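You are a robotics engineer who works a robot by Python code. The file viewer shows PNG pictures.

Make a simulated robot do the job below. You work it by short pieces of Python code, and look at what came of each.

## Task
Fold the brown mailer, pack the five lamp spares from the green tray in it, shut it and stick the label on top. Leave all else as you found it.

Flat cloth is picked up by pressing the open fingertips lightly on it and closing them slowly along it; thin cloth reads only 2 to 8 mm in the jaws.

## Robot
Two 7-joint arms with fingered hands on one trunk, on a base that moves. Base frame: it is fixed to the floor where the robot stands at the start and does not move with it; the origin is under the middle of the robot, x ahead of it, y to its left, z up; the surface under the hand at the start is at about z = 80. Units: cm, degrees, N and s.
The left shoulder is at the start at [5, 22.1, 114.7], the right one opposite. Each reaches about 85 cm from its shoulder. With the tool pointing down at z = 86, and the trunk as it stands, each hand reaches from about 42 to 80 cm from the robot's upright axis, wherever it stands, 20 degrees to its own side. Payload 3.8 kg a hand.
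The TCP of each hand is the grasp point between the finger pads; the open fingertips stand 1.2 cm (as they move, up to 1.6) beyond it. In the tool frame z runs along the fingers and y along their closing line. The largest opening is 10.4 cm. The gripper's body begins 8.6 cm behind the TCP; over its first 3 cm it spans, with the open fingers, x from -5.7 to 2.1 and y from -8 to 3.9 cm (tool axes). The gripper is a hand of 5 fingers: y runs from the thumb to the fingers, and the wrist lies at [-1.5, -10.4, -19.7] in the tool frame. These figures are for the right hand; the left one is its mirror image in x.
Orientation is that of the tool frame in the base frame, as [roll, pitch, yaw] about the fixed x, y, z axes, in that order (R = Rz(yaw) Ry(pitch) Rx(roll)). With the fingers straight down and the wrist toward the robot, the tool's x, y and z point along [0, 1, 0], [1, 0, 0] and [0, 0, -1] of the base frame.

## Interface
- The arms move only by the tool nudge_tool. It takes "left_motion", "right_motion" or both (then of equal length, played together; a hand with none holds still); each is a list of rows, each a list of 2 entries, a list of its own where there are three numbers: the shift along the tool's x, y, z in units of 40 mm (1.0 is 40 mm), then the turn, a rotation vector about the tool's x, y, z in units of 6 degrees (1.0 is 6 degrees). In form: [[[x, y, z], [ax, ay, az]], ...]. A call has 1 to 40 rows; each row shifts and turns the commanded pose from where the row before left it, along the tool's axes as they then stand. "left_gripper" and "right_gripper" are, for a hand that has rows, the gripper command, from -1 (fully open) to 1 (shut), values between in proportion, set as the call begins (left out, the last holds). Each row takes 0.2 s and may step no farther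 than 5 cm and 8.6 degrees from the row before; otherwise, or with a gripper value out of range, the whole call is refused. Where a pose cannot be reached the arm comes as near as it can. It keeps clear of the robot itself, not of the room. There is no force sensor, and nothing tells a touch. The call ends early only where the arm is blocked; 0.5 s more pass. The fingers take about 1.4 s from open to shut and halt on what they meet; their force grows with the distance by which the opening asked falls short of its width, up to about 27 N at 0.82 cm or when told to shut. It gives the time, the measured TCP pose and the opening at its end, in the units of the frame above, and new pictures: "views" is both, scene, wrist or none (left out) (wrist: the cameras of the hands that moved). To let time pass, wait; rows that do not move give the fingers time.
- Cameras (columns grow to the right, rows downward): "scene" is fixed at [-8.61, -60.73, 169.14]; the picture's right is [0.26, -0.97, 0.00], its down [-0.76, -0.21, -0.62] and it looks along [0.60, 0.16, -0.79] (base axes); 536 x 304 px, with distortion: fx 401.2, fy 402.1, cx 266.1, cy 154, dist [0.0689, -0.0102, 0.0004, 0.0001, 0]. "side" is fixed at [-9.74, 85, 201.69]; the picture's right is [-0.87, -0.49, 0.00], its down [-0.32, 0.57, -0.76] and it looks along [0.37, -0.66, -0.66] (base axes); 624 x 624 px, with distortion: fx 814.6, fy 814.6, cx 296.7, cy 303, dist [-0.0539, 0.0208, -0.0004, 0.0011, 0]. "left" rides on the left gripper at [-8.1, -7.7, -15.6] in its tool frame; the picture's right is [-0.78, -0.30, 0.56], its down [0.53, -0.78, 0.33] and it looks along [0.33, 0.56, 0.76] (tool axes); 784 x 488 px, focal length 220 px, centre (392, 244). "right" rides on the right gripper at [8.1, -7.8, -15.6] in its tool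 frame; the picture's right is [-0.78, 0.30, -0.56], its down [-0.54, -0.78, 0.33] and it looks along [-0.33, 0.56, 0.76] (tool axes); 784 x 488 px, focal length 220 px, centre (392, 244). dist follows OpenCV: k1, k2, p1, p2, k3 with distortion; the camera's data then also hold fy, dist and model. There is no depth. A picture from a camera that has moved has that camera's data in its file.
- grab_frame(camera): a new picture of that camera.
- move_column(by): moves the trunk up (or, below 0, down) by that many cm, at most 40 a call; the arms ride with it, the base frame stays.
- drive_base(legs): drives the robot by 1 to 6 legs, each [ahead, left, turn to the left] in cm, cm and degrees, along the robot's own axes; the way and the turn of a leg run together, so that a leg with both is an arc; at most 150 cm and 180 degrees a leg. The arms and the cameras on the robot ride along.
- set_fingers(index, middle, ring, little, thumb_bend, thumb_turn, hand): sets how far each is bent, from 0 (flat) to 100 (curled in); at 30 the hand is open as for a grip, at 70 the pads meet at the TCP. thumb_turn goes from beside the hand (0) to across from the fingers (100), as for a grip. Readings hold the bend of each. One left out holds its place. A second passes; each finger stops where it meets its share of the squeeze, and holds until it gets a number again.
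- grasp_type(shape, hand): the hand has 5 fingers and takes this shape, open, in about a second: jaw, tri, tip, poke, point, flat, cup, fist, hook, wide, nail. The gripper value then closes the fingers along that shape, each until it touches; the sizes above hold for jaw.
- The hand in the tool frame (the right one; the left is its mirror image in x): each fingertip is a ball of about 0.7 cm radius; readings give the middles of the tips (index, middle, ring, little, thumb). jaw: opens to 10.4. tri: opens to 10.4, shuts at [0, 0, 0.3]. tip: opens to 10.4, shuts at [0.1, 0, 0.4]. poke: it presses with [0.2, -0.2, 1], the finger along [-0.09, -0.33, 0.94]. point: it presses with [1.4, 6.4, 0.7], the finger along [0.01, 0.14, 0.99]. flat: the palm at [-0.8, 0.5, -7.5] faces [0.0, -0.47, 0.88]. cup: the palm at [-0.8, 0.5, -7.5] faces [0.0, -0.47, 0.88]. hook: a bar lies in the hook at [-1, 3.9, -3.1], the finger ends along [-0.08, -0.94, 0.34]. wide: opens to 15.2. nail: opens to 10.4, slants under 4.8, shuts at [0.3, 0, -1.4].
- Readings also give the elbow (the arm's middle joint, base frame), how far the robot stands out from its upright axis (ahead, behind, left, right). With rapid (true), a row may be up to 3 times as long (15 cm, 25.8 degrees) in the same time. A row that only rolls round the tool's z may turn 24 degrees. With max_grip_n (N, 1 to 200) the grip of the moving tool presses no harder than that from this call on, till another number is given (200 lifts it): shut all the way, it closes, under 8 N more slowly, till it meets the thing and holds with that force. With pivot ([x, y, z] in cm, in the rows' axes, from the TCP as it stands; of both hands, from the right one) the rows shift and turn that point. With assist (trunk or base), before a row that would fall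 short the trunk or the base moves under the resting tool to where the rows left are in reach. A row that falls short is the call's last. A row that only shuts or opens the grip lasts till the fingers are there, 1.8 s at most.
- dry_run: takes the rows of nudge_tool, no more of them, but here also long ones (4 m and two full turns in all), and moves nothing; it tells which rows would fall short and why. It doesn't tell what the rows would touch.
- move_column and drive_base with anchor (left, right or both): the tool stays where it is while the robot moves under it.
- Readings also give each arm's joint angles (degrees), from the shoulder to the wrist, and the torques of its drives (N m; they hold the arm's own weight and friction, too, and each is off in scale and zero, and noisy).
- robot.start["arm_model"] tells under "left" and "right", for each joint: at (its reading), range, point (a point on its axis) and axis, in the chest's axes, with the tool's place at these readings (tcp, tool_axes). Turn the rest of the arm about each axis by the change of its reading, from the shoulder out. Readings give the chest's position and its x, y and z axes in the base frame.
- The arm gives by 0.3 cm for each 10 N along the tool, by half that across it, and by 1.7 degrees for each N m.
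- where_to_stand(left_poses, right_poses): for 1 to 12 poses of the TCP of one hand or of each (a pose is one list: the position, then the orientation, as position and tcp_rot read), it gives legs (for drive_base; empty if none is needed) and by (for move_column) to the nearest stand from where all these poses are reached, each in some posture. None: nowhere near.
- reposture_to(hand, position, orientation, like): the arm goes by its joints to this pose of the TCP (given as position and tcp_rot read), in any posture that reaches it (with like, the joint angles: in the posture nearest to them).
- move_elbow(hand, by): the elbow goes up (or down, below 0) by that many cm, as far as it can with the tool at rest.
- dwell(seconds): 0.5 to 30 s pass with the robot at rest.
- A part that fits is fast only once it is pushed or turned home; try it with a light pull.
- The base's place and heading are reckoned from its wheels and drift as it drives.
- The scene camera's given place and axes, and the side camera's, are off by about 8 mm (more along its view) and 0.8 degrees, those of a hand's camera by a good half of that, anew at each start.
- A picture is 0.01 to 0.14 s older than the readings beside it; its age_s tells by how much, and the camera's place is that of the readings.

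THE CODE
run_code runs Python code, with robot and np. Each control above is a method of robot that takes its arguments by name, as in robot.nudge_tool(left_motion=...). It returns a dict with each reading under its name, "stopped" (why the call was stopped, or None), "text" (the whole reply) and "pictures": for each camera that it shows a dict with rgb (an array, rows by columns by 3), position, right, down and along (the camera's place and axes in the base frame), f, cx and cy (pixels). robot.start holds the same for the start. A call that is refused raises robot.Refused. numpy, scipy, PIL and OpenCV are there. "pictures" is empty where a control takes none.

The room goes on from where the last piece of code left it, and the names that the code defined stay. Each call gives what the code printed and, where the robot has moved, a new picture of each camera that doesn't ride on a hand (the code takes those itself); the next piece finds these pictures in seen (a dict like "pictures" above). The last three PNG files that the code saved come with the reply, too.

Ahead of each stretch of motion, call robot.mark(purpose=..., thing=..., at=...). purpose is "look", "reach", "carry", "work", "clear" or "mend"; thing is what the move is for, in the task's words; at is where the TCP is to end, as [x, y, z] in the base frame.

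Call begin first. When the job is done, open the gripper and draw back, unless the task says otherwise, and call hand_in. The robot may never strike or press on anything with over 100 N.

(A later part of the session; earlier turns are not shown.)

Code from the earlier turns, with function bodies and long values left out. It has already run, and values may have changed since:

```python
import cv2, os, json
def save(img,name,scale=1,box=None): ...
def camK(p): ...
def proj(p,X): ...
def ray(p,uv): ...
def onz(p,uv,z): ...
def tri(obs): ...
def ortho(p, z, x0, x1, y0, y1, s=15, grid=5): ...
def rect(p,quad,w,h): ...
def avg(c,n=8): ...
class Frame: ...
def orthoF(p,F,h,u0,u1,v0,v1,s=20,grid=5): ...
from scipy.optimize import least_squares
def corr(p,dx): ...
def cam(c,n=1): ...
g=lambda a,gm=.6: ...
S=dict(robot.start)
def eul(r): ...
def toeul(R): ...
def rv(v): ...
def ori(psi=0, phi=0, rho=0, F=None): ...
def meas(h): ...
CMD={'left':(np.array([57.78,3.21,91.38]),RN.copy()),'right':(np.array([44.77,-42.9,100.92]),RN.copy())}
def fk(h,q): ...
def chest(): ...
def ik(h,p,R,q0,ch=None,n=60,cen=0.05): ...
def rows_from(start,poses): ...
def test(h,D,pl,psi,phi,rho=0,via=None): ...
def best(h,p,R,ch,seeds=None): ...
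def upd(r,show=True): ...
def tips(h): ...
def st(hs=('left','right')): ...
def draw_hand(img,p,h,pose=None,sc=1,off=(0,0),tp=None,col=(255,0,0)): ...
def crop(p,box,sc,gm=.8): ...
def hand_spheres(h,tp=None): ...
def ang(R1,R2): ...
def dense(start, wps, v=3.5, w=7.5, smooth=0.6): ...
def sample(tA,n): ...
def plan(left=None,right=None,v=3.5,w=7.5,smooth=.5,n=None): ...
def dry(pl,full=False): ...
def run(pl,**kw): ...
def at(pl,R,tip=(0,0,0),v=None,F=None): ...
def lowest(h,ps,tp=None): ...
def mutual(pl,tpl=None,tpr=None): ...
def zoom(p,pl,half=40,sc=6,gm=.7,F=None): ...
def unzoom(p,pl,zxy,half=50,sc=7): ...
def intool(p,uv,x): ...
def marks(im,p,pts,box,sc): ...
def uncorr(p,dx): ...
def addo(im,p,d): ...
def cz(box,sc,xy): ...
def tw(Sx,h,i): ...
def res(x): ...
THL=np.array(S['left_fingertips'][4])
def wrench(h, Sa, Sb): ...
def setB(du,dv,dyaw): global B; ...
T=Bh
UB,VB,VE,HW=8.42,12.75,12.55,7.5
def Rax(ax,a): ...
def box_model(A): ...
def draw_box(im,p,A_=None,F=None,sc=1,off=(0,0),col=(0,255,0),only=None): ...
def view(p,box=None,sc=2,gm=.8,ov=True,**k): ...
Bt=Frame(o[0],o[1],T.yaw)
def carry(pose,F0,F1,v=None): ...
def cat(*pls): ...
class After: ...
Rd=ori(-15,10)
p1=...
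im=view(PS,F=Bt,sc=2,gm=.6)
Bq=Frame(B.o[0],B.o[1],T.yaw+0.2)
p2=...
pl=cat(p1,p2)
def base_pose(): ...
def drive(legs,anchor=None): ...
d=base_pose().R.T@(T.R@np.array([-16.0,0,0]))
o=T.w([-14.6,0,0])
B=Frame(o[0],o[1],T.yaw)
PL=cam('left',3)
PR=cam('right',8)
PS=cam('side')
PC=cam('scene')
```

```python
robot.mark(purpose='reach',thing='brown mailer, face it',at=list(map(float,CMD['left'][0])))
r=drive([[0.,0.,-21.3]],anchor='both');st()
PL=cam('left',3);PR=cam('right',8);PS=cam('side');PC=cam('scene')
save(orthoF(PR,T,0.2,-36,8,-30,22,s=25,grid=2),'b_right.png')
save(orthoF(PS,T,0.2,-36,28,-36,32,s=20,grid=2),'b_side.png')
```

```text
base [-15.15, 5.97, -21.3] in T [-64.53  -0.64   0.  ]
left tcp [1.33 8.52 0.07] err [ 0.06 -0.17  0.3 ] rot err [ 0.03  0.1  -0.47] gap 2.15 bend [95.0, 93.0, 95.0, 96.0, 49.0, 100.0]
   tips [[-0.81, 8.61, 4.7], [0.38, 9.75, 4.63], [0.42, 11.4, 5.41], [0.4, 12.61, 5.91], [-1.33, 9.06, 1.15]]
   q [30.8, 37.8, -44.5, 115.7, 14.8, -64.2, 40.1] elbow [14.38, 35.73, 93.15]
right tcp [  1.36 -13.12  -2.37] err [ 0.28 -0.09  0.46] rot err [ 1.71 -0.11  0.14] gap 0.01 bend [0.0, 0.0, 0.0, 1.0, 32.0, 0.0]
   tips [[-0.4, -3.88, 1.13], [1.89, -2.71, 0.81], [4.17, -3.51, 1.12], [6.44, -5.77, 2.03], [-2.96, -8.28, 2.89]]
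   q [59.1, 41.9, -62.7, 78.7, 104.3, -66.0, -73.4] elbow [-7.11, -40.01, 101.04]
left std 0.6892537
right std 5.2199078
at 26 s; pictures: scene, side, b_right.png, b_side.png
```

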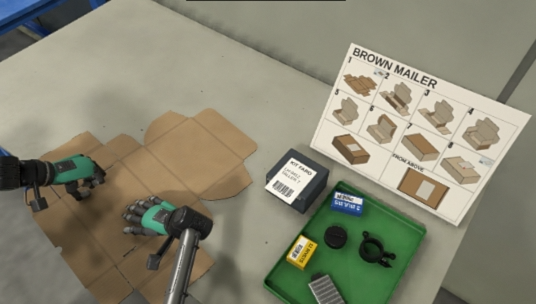

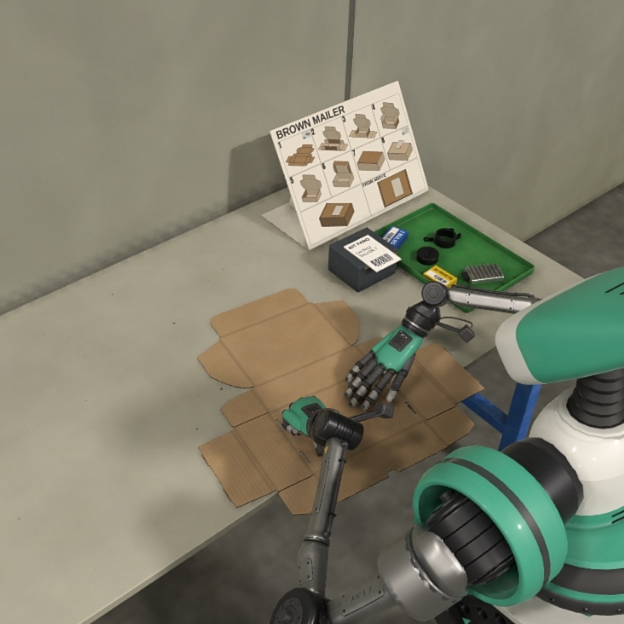

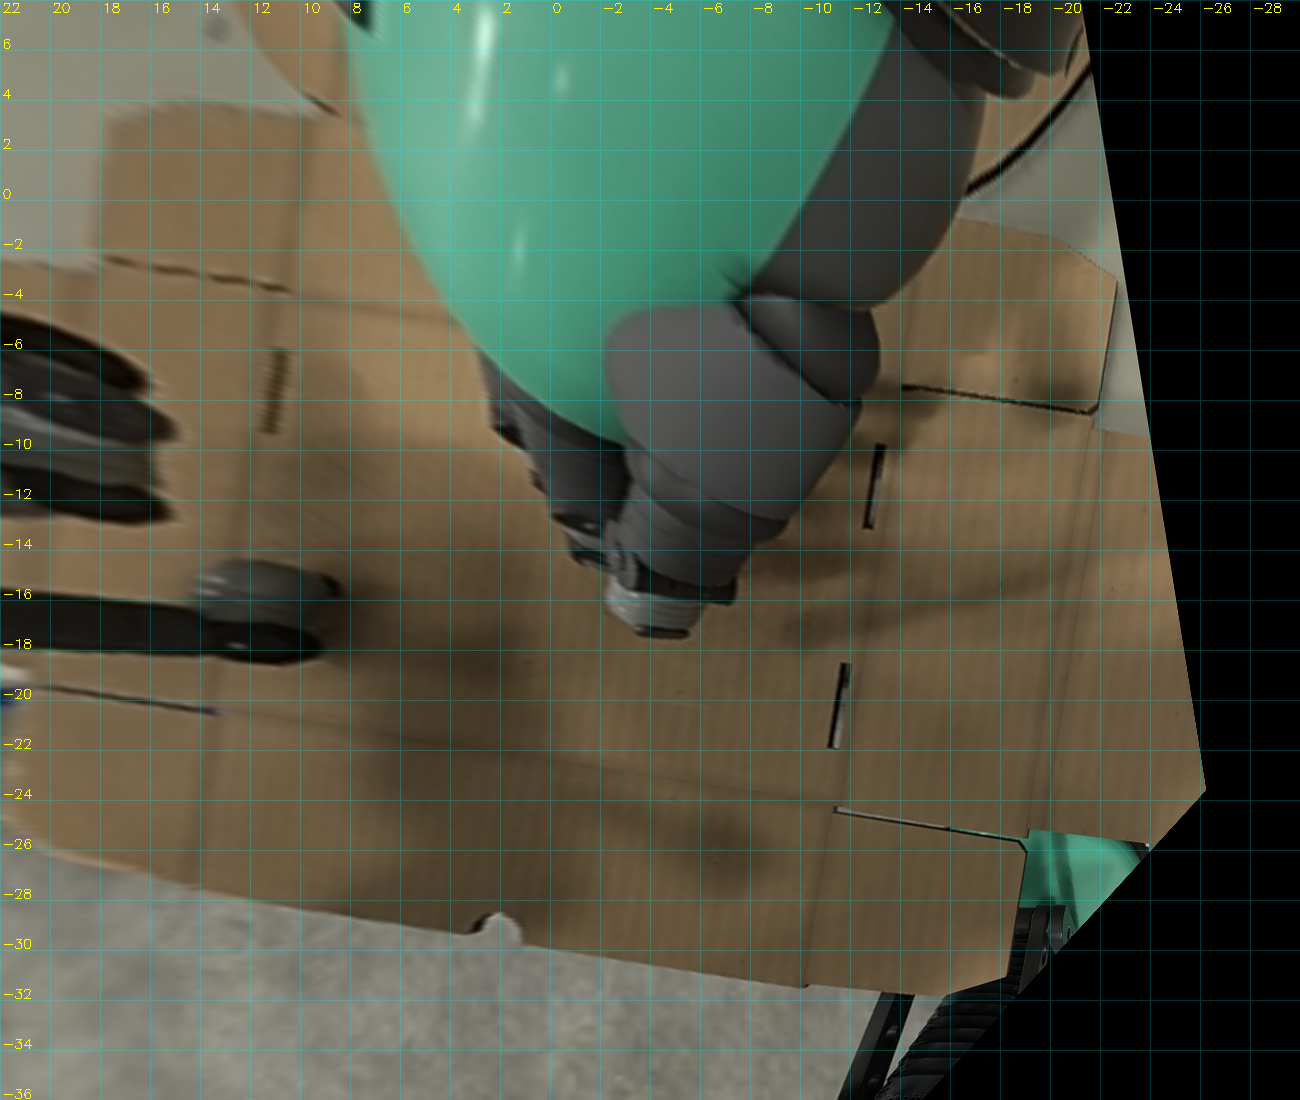

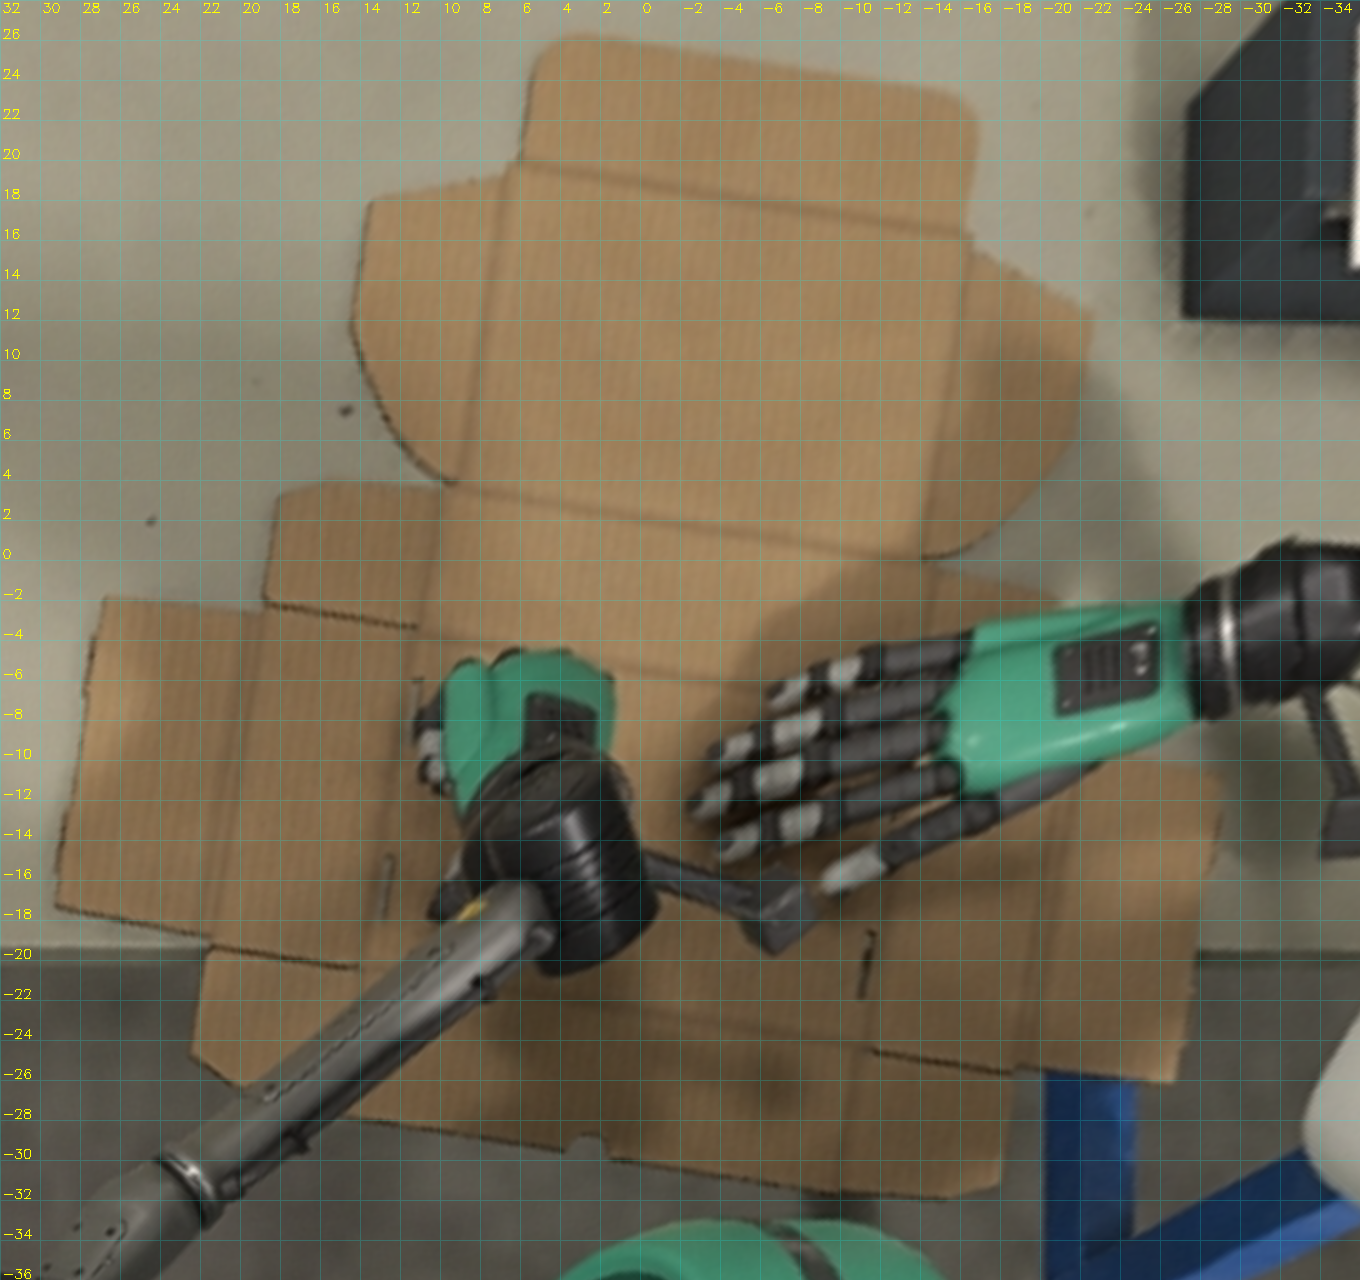

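```python
def setT(u,v,yaw):
    global B
    o=T.w([u,v,0]);B=Frame(o[0],o[1],T.yaw+yaw)
setT(-13.9,-0.27,-9.1)
THO=np.array([-0.01,-5.85,0.16]);NAIL_OPEN_L=np.array([[-0.1,5.83,0.29],[0.83,-0.23,-4.26],[2.49,-0.78,-4.98],[3.76,-0.89,-5.59],[-0.01,-5.85,0.16]])
piv=tips('right')[1]
def turnF(F,piv,a):
    o=rv([0,0,a])@(F.o-piv)+piv;return Frame(o[0],o[1],F.yaw+a)
Rd=ori(-10,3)
c=CMD['left']
p1=plan(left=[(c[0]+[0,0,3.2],c[1],1.6),at([-1,16,3.0],Rd,THO,1.8),at([-0.5,18.5,2.0],Rd,THO,1.2),at([-0.5,18.5,0.58],Rd,THO,.7)],right=[(CMD['right'][0]+[0,0,.15],CMD['right'][1])])
B2=turnF(B,piv,10.6);B3=turnF(B,piv,9.1)
with After(p1): p2=plan(left=[carry(CMD['left'],B,B2)],right=[carry(CMD['right'],B,turnF(B,piv,6))],v=.9,w=2.5,smooth=.4)
pl=cat(p1,p2);ok=dry(pl);print(mutual(pl,NAIL_OPEN_L))
if ok:
    robot.mark(purpose='mend',thing='brown mailer, square it to the table edge',at=list(map(float,pl['left'][-1][0])))
    run(pl,left_gripper=-1);B=B3;st()
    PL=cam('left',3);PR=cam('right',8);PS=cam('side')
    save(orthoF(PR,T,0.2,-36,8,-30,22,s=25,grid=2),'b_right.png')
    save(view(PS,(170,260,510,540),sc=4),'side.png')
```

```text
19 rows: every row is in reach
(9.4, 0, 'index', 'ring')
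TEXT: left joints allow a turn about the tool's z of: [190.0, -80.0] | right joints allow a turn about the tool's z of: [230.0, -100.0]
left tcp [ 4.92 17.45  1.29] err [ 0.19 -0.14  0.24] rot err [-0.04  0.41 -0.37] gap 9.0 bend [31.0, 93.0, 95.0, 96.0, 35.0, 99.0]
   tips [[10.64, 16.57, 1.38], [4.42, 18.48, 5.97], [4.38, 20.12, 6.79], [4.29, 21.3, 7.32], [-0.82, 18.34, 0.92]]
   q [35.9, 41.9, -37.5, 107.8, 29.1, -68.6, 33.7] elbow [16.21, 37.07, 95.57]
right tcp [  2.04 -12.7   -2.17] err [ 0.2  -0.12  0.51] rot err [ 1.45 -0.18  0.04] gap 0.01 bend [0.0, 1.0, 0.0, 1.0, 32.0, 0.0]
   tips [[-0.67, -3.66, 1.27], [1.52, -2.28, 0.98], [3.83, -2.83, 1.28], [6.32, -4.84, 2.22], [-2.78, -8.3, 3.05]]
   q [61.6, 37.7, -62.7, 71.6, 105.3, -72.2, -80.4] elbow [-4.61, -38.63, 101.15]
left std 3.4197845
right std 3.3090951
at 32 s; pictures: scene, side, b_right.png, side.png
```

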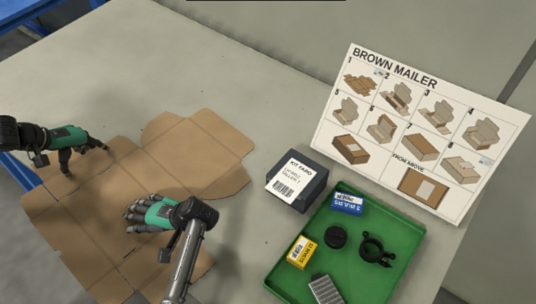

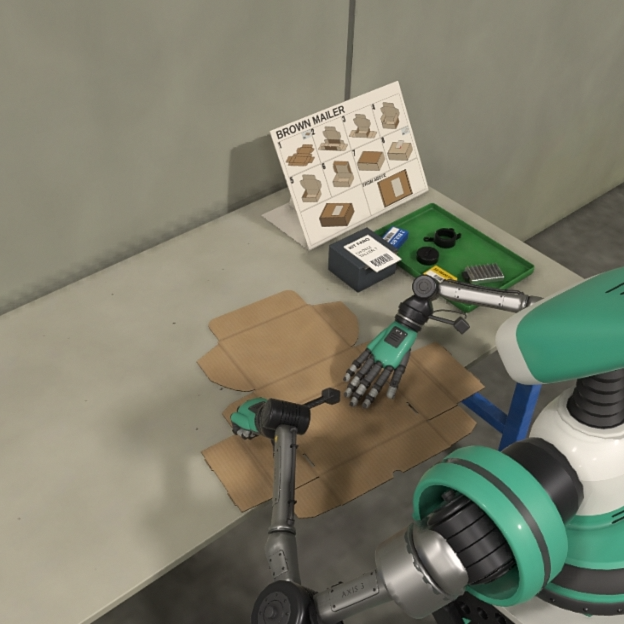

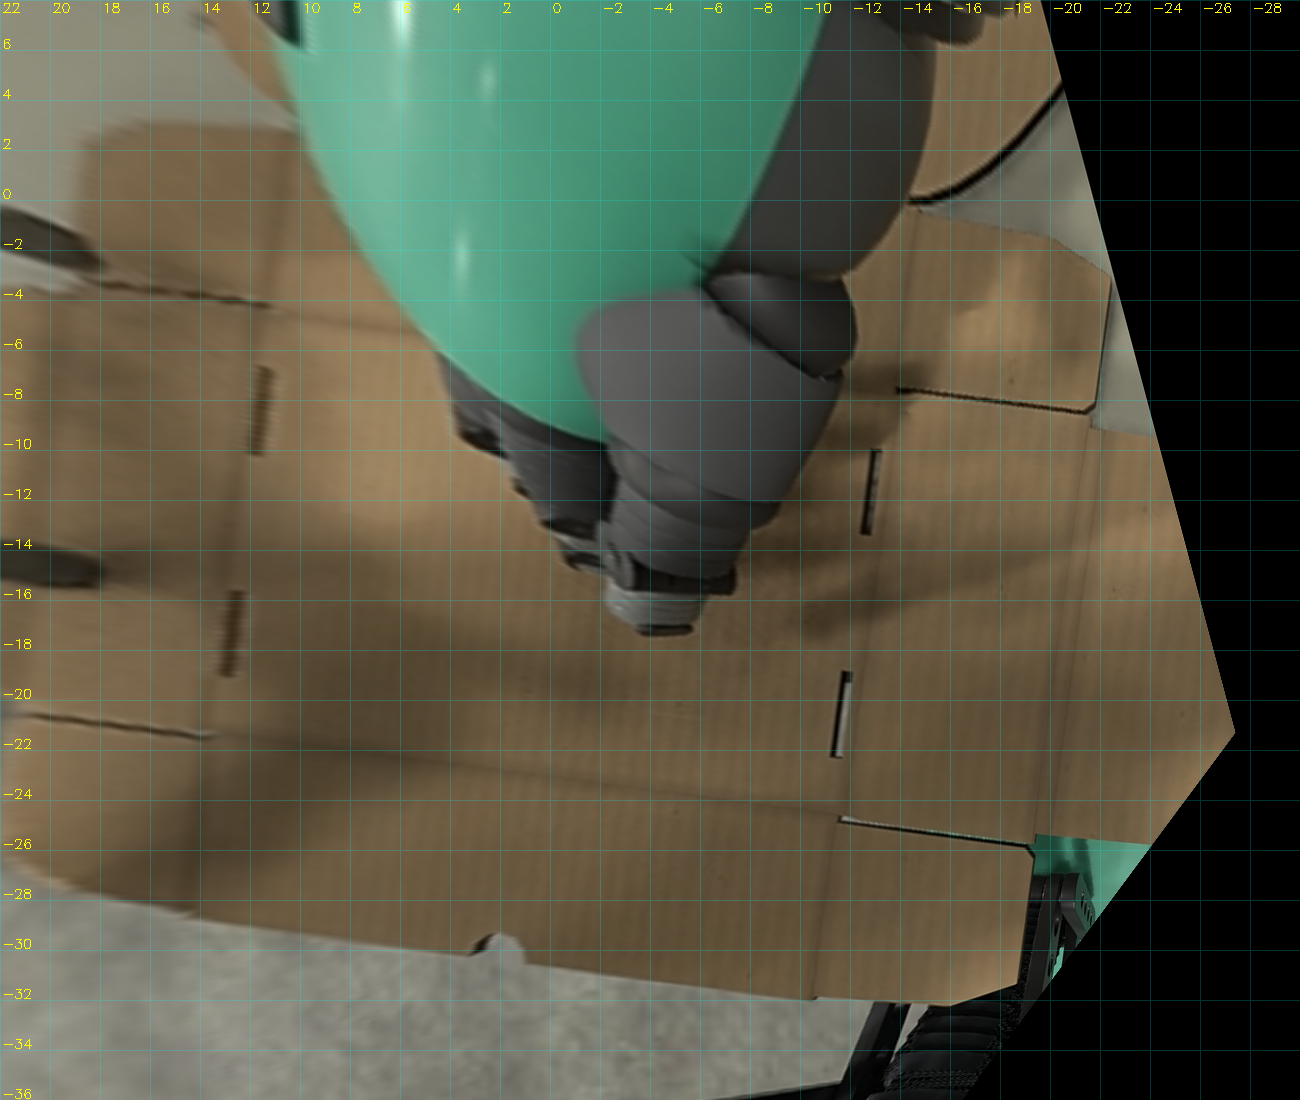

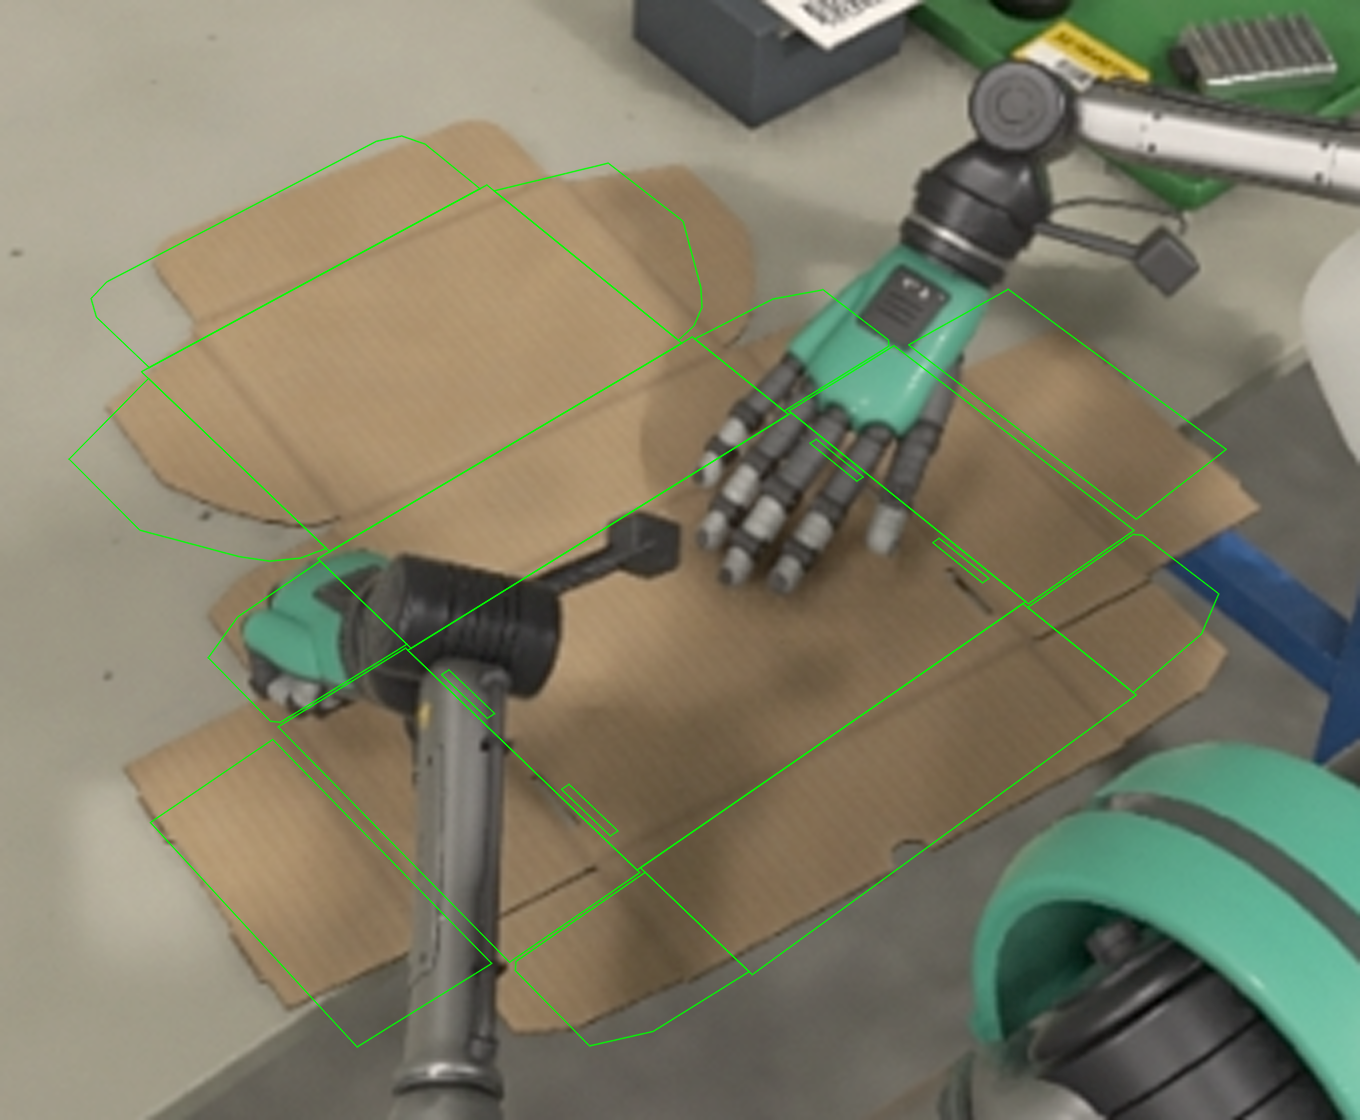

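```python
setT(-14.5,-0.05,-7.6)
def poly_dist(Pts,poly):
    # distance of points to a planar polygon
    o=poly[0];e1=poly[1]-o;e1=e1/np.linalg.norm(e1);n=np.cross(poly[1]-o,poly[2]-o)
    if np.linalg.norm(n)<1e-6:n=np.cross(poly[1]-o,poly[3]-o)
    n/=np.linalg.norm(n);e2=np.cross(n,e1)
    q=np.c_[(Pts-o)@e1,(Pts-o)@e2];z=(Pts-o)@n;pg=np.c_[(poly-o)@e1,(poly-o)@e2]
    a=pg;b=np.roll(pg,-1,0);d=b-a
    t=np.clip(((q[:,None]-a)*d).sum(2)/(d*d).sum(1),0,1);dd=np.linalg.norm(q[:,None]-(a+t[...,None]*d),axis=2).min(1)
    cr=((a[:,1]>q[:,1:2])!=(b[:,1]>q[:,1:2]))&(q[:,0:1]<d[:,0]*(q[:,1:2]-a[:,1])/np.where(d[:,1]==0,1e-9,d[:,1])+a[:,0])
    dd[cr.sum(1)%2==1]=0
    return np.hypot(dd,z)
def clear(h,pose,A_,tp=None,skip=(),top=3,F=None,skipf=()):
    C,r,nm=hand_spheres(h,tp);W=(F or B).l(C@pose[1].T+pose[0]);o={}
    for n,pts in box_model(A_).items():
        if n[0]=='_' or n.startswith('slot') or n in skip:continue
        d=poly_dist(W,pts)-r
        for f in set(nm):
            if f in skipf: continue
            o[(n,f)]=min(d[i] for i in range(len(nm)) if nm[i]==f)
    return [(round(float(v),1),)+k for k,v in sorted(o.items(),key=lambda t:t[1])[:top]]
HOOK_L=np.array([[-0.13,2.39,-1.38],[0.93,-0.44,-4.71],[2.54,-0.7,-5.54],[3.7,-0.94,-6.09],[-0.09,-2.5,-1.49]]);THL=HOOK_L[4]
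def frontpt(th,r=6.3,off=.83,v=2.5):
    t=np.radians(th);return [-UB-r*np.cos(t)-off*np.sin(t),v,.1+r*np.sin(t)-off*np.cos(t)]
def fpose(th,**k): return at(frontpt(th,**k),ori(-35,35-25*min(th,120)/120),THL)
c=CMD['left']
p1=plan(left=[(c[0]+[0,0,2.5],c[1],2),at([-12,8,4.5],ori(-28,25),THL),at([-17.6,3.5,2.5],ori(-35,35),THL,2.5),at([-17.6,3.2,-1.0],ori(-35,35),THL,1.5),at([-14.75,2.5,-1.0],ori(-35,35),THL,1.0)],
        right=[(CMD['right'][0]+[0,0,-.45],CMD['right'][1])])
with After(p1): p2=plan(left=[fpose(t) for t in range(0,116,5)],v=1.1,smooth=.4)
pl=cat(p1,p2);dry(pl);print(mutual(pl,HOOK_L))
for ps in p1['left'][::2]: print(clear('left',ps,{},HOOK_L,top=2))
for th in(0,30,60,90,115,135): print(th,clear('left',fpose(th),{'front':th},HOOK_L),clear('right',meas('right'),{'front':th},skip=('base','sR'),top=1))
```

```text
30 rows: every row is in reach
(6.7, 29, 'index', 'index')
[(1.8, 'sL', 'thumb'), (2.0, 'sL', 'index')]
[(3.9, 'sL', 'thumb'), (4.3, 'sL', 'index')]
[(3.8, 'base', 'thumb'), (3.8, 'sL', 'thumb')]
[(3.5, 'front', 'thumb'), (4.5, 'base', 'thumb')]
[(2.4, 'front', 'thumb'), (4.9, 'front', 'index')]
[(1.4, 'front', 'thumb'), (3.5, 'front', 'index')]
[(1.0, 'front', 'index'), (1.0, 'front', 'thumb')]
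[(0.2, 'front', 'thumb'), (0.8, 'front', 'index')]
[(-0.1, 'front', 'thumb'), (0.8, 'front', 'index')]
0 [(-0.4, 'front', 'thumb'), (1.1, 'front', 'index'), (2.2, 'front', 'middle')] [(1.6, 'back', 'little')]
30 [(0.2, 'front', 'thumb'), (2.1, 'front', 'middle'), (2.1, 'front', 'index')] [(1.6, 'back', 'little')]
60 [(0.2, 'front', 'thumb'), (1.7, 'front', 'middle'), (2.4, 'front', 'index')] [(1.6, 'back', 'little')]
90 [(0.2, 'front', 'thumb'), (1.8, 'front', 'middle'), (2.2, 'front', 'index')] [(1.6, 'back', 'little')]
115 [(0.2, 'front', 'thumb'), (1.9, 'front', 'index'), (2.0, 'front', 'middle')] [(1.6, 'back', 'little')]
135 [(0.2, 'front', 'thumb'), (1.8, 'front', 'index'), (2.4, 'front', 'middle')] [(1.6, 'back', 'little')]
at 34 s; pictures: scene, side
```

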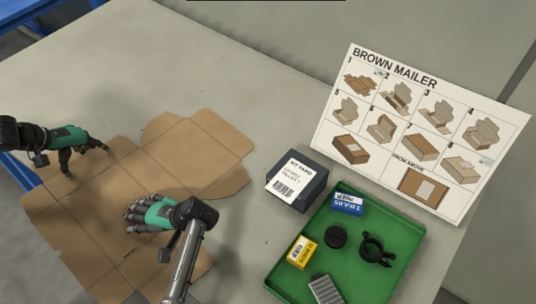

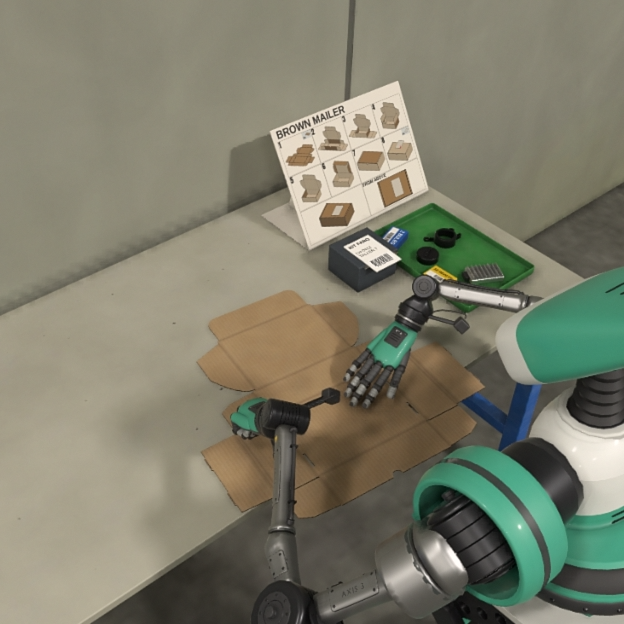

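```python
robot.mark(purpose='reach',thing='brown mailer, front wall',at=list(map(float,p1['left'][-1][0])))
run(p1,left_gripper=0.35);S6=dict(S);print(S['left_fingertips'])
robot.mark(purpose='work',thing='brown mailer, front wall',at=list(map(float,p2['left'][-1][0])))
run(p2);st();print(wrench('left',S6,S))
A={'front':115}
def look(box=(170,230,530,540),hs=('right','left'),sc=3.6):
    global PL,PR,PS,PC
    PL=cam('left',3);PR=cam('right',6);PS=cam('side');PC=cam('scene')
    save(np.vstack([view({'right':PR,'left':PL}[h],sc=1.6) for h in hs]),'hc.png')
    save(view(PS,box,sc=sc),'side.png')
def avg(c,n=8):
    ims=[];p=None
    for i in range(n):
        p=robot.grab_frame(camera=c)['pictures'][c]; ims.append(p['rgb'].astype(np.float32))
    q=dict(p);q['rgb']=np.mean(ims,0).round().astype(np.uint8);return q
look()
```

```text
TEXT: left joints allow a turn about the tool's z of: [290.0, -50.0] | right joints allow a turn about the tool's z of: [230.0, -100.0]
[[-0.21, 2.43, -1.41], [0.93, -0.44, -4.71], [2.54, -0.7, -5.54], [3.6, -0.75, -6.17], [-0.19, -2.46, -1.47]]
TEXT: left joints allow a turn about the tool's z of: [200.0, -100.0]
left tcp [-4.34  0.64  5.55] err [-0.13 -0.36  0.37] rot err [ 0.11 -0.02 -0.37] gap 3.44 bend [68.0, 93.0, 95.0, 96.0, 49.0, 100.0]
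   tips [[-2.74, -0.76, 7.4], [-4.9, 2.16, 10.09], [-4.3, 3.71, 10.86], [-3.83, 4.68, 11.47], [-6.54, 2.1, 6.55]]
   q [40.2, 41.2, -50.6, 123.1, 36.6, -60.3, 20.9] elbow [17.12, 35.79, 95.84]
right tcp [  4.21 -12.61  -2.33] err [0.44 0.02 0.8 ] rot err [ 2.66  0.15 -0.55] gap 0.01 bend [0.0, 1.0, 0.0, 1.0, 32.0, 0.0]
   tips [[0.54, -4.1, 1.29], [2.08, -2.61, 0.86], [4.8, -2.67, 1.33], [7.51, -4.38, 2.22], [-1.1, -8.94, 2.98]]
   q [61.0, 37.4, -62.0, 70.7, 105.9, -71.5, -81.0] elbow [-4.97, -38.27, 100.92]
(array([7.08, 0.85, 0.12]), array([ 5.47, -1.44,  3.59, -3.98, -0.69,  0.29, -0.04]))
at 41 s; pictures: scene, side, hc.png, side.png
```

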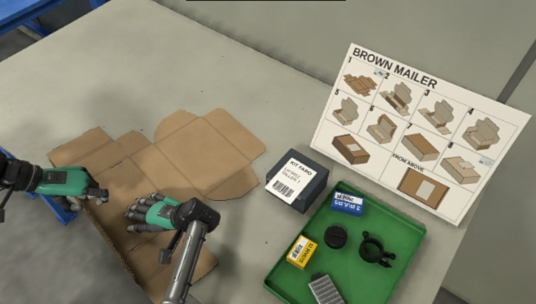

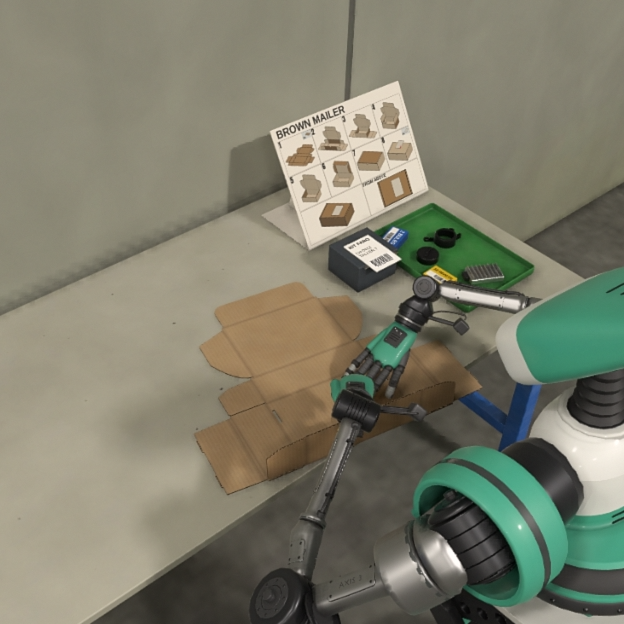

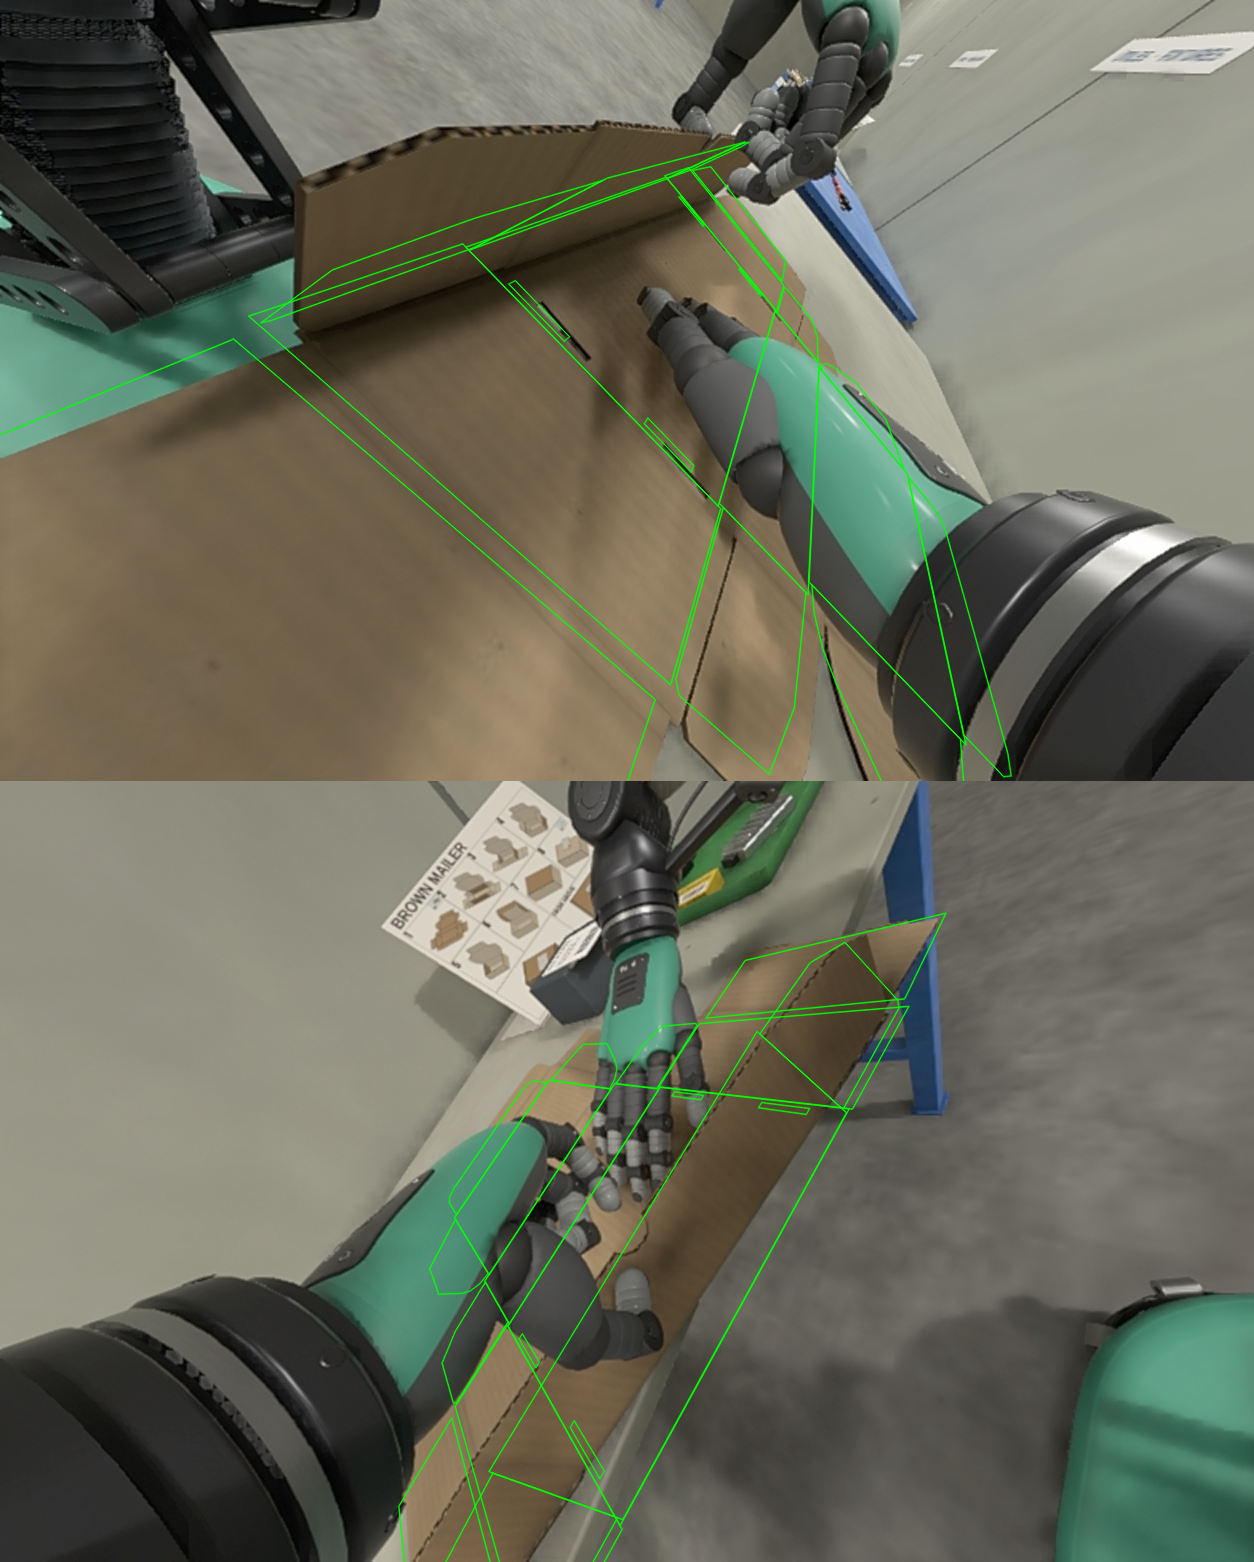

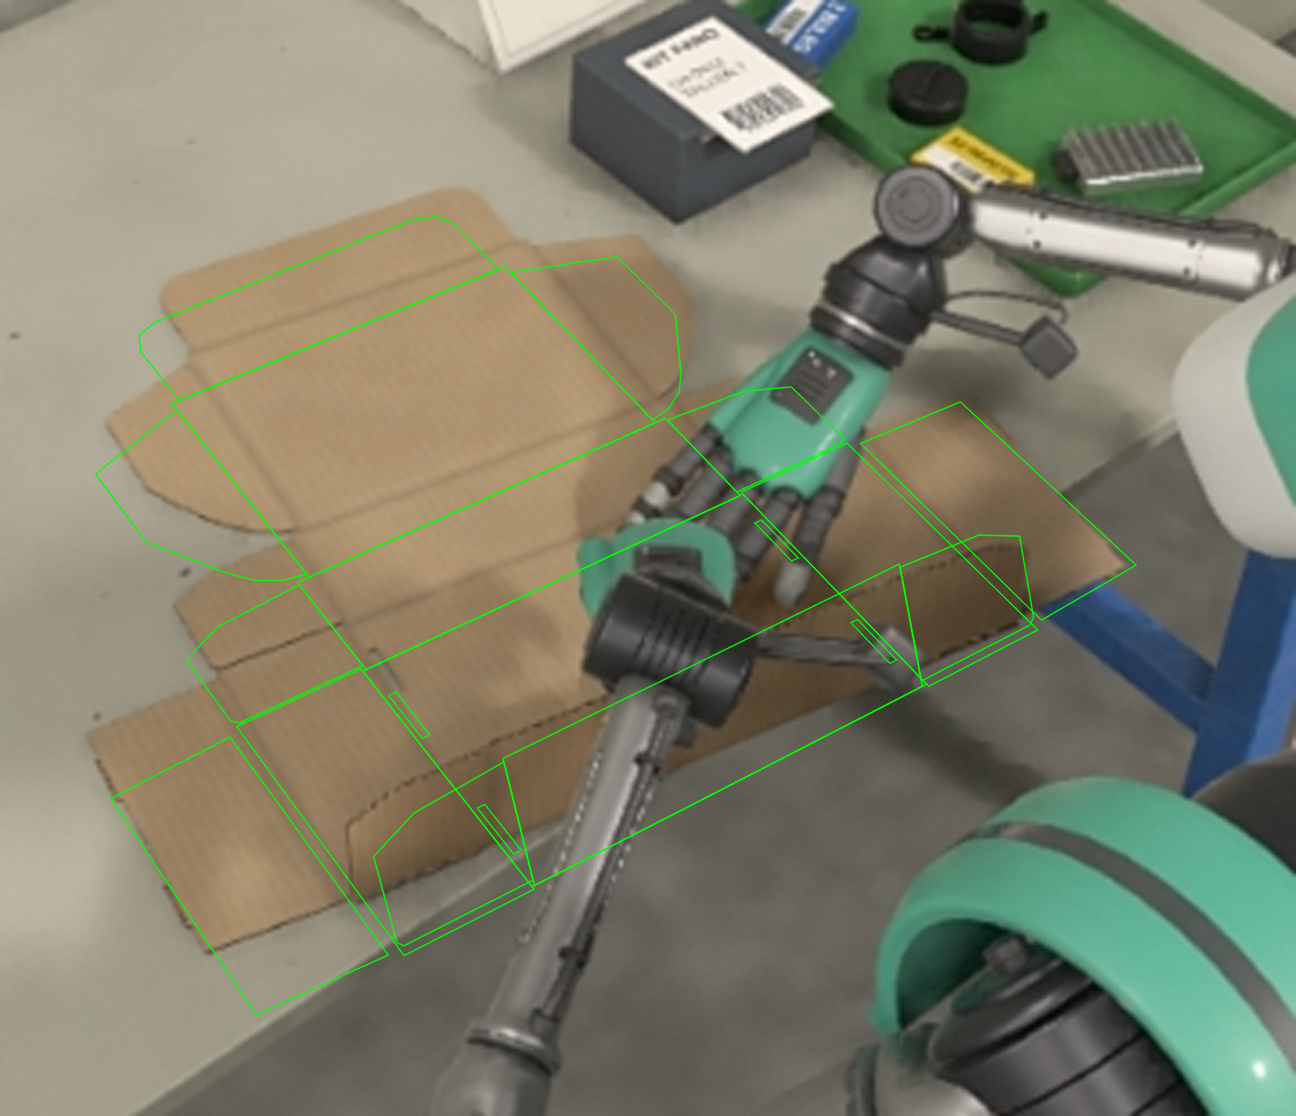

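```python
def vtx(M,name):
    n,i=name
    if n.startswith('slot'): return (M[n][0]+M[n][3])/2 if i==0 else (M[n][1]+M[n][2])/2   # 0 inner end, 1 outer end
    return M[n][i]
def fit(obsl,free,pose=True,tilt=False,show=True):
    global B,A
    def mk(x):
        F=Frame(B.o[0]+x[0],B.o[1]+x[1],B.yaw+x[2]) if pose else B
        A2=dict(A);A2.update(zip(free,x[3:]));return F,A2
    def rs(x):
        F,A2=mk(x);M=box_model(A2)
        return np.r_[np.concatenate([proj(p,F.w(vtx(M,n)))-np.array(u) for p,n,u in obsl]),x[:3]*.01,(x[3:]-x0[3:])*.003]
    x0=np.r_[0,0,0,[A.get(k,0.) for k in free]]
    s=least_squares(rs,x0,loss='soft_l1');B,A=mk(s.x);A={k:round(float(v),1) for k,v in A.items()}
    if show: print('box in T',T.l(B.o),'yaw',round(B.yaw-T.yaw,2),A,'resid',np.hypot(*s.fun[:2*len(obsl)].reshape(-1,2).T).round(1))
def O_(p,sc,off,d,y0=0): return [(p,n,(off[0]+u[0]/sc-.5,off[1]+(u[1]-y0)/sc-.5)) for n,u in d]
ob=O_(PR,1.6,(0,0),[(('eFR',3),(307,193)),(('eFR',4),(440,137)),(('front',3),(597,126)),(('slot-1R',1),(542,302)),(('slot-1R',0),(589,358)),(('slot1R',0),(661,444)),(('slot1R',1),(707,496))])
ob+=O_(PS,3.6,(170,230),[(('iL',2),(88,737)),(('iL',3),(208,950)),(('dL',5),(108,424)),(('dR',5),(640,238)),(('eFL',3),(347,826))])
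fit(ob,['front']);st()
save(np.vstack([view(PR,sc=1.6),view(PL,sc=1.6)]),'hc.png')
print(S['right_joint torques'],S['left_joint torques'],S6['left_joint torques'])
```

```text
box in T [-12.27  -0.53   0.  ] yaw -11.78 {'front': 94.5} resid [1.4 6.1 1.5 2.3 1.2 0.8 0.4 0.3 1.1 1.2 0.6 0.3]
left tcp [-6.66  0.33  5.55] err [-0.1  -0.37  0.37] rot err [ 0.11 -0.02 -0.37] gap 3.44 bend [68.0, 93.0, 95.0, 96.0, 49.0, 100.0]
   tips [[-4.96, -0.95, 7.4], [-7.32, 1.81, 10.09], [-6.85, 3.4, 10.86], [-6.44, 4.4, 11.47], [-8.96, 1.62, 6.55]]
   q [40.2, 41.2, -50.6, 123.1, 36.6, -60.3, 20.9] elbow [17.12, 35.79, 95.84]
right tcp [  2.83 -12.26  -2.33] err [0.44 0.05 0.8 ] rot err [ 2.65  0.34 -0.55] gap 0.01 bend [0.0, 1.0, 0.0, 1.0, 32.0, 0.0]
   tips [[-1.44, -4.04, 1.29], [-0.02, -2.44, 0.86], [2.69, -2.31, 1.33], [5.52, -3.81, 2.22], [-2.73, -8.99, 2.98]]
   q [61.0, 37.4, -62.0, 70.7, 105.9, -71.5, -81.0] elbow [-4.97, -38.27, 100.92]
[12.77, 2.59, 2.99, 3.41, 0.11, -0.67, -0.29] [9.0, 1.02, 8.27, 5.59, -1.04, 1.91, 0.04] [3.53, 2.46, 4.68, 9.57, -0.35, 1.62, 0.08]
at 41 s; pictures: hc.png
```

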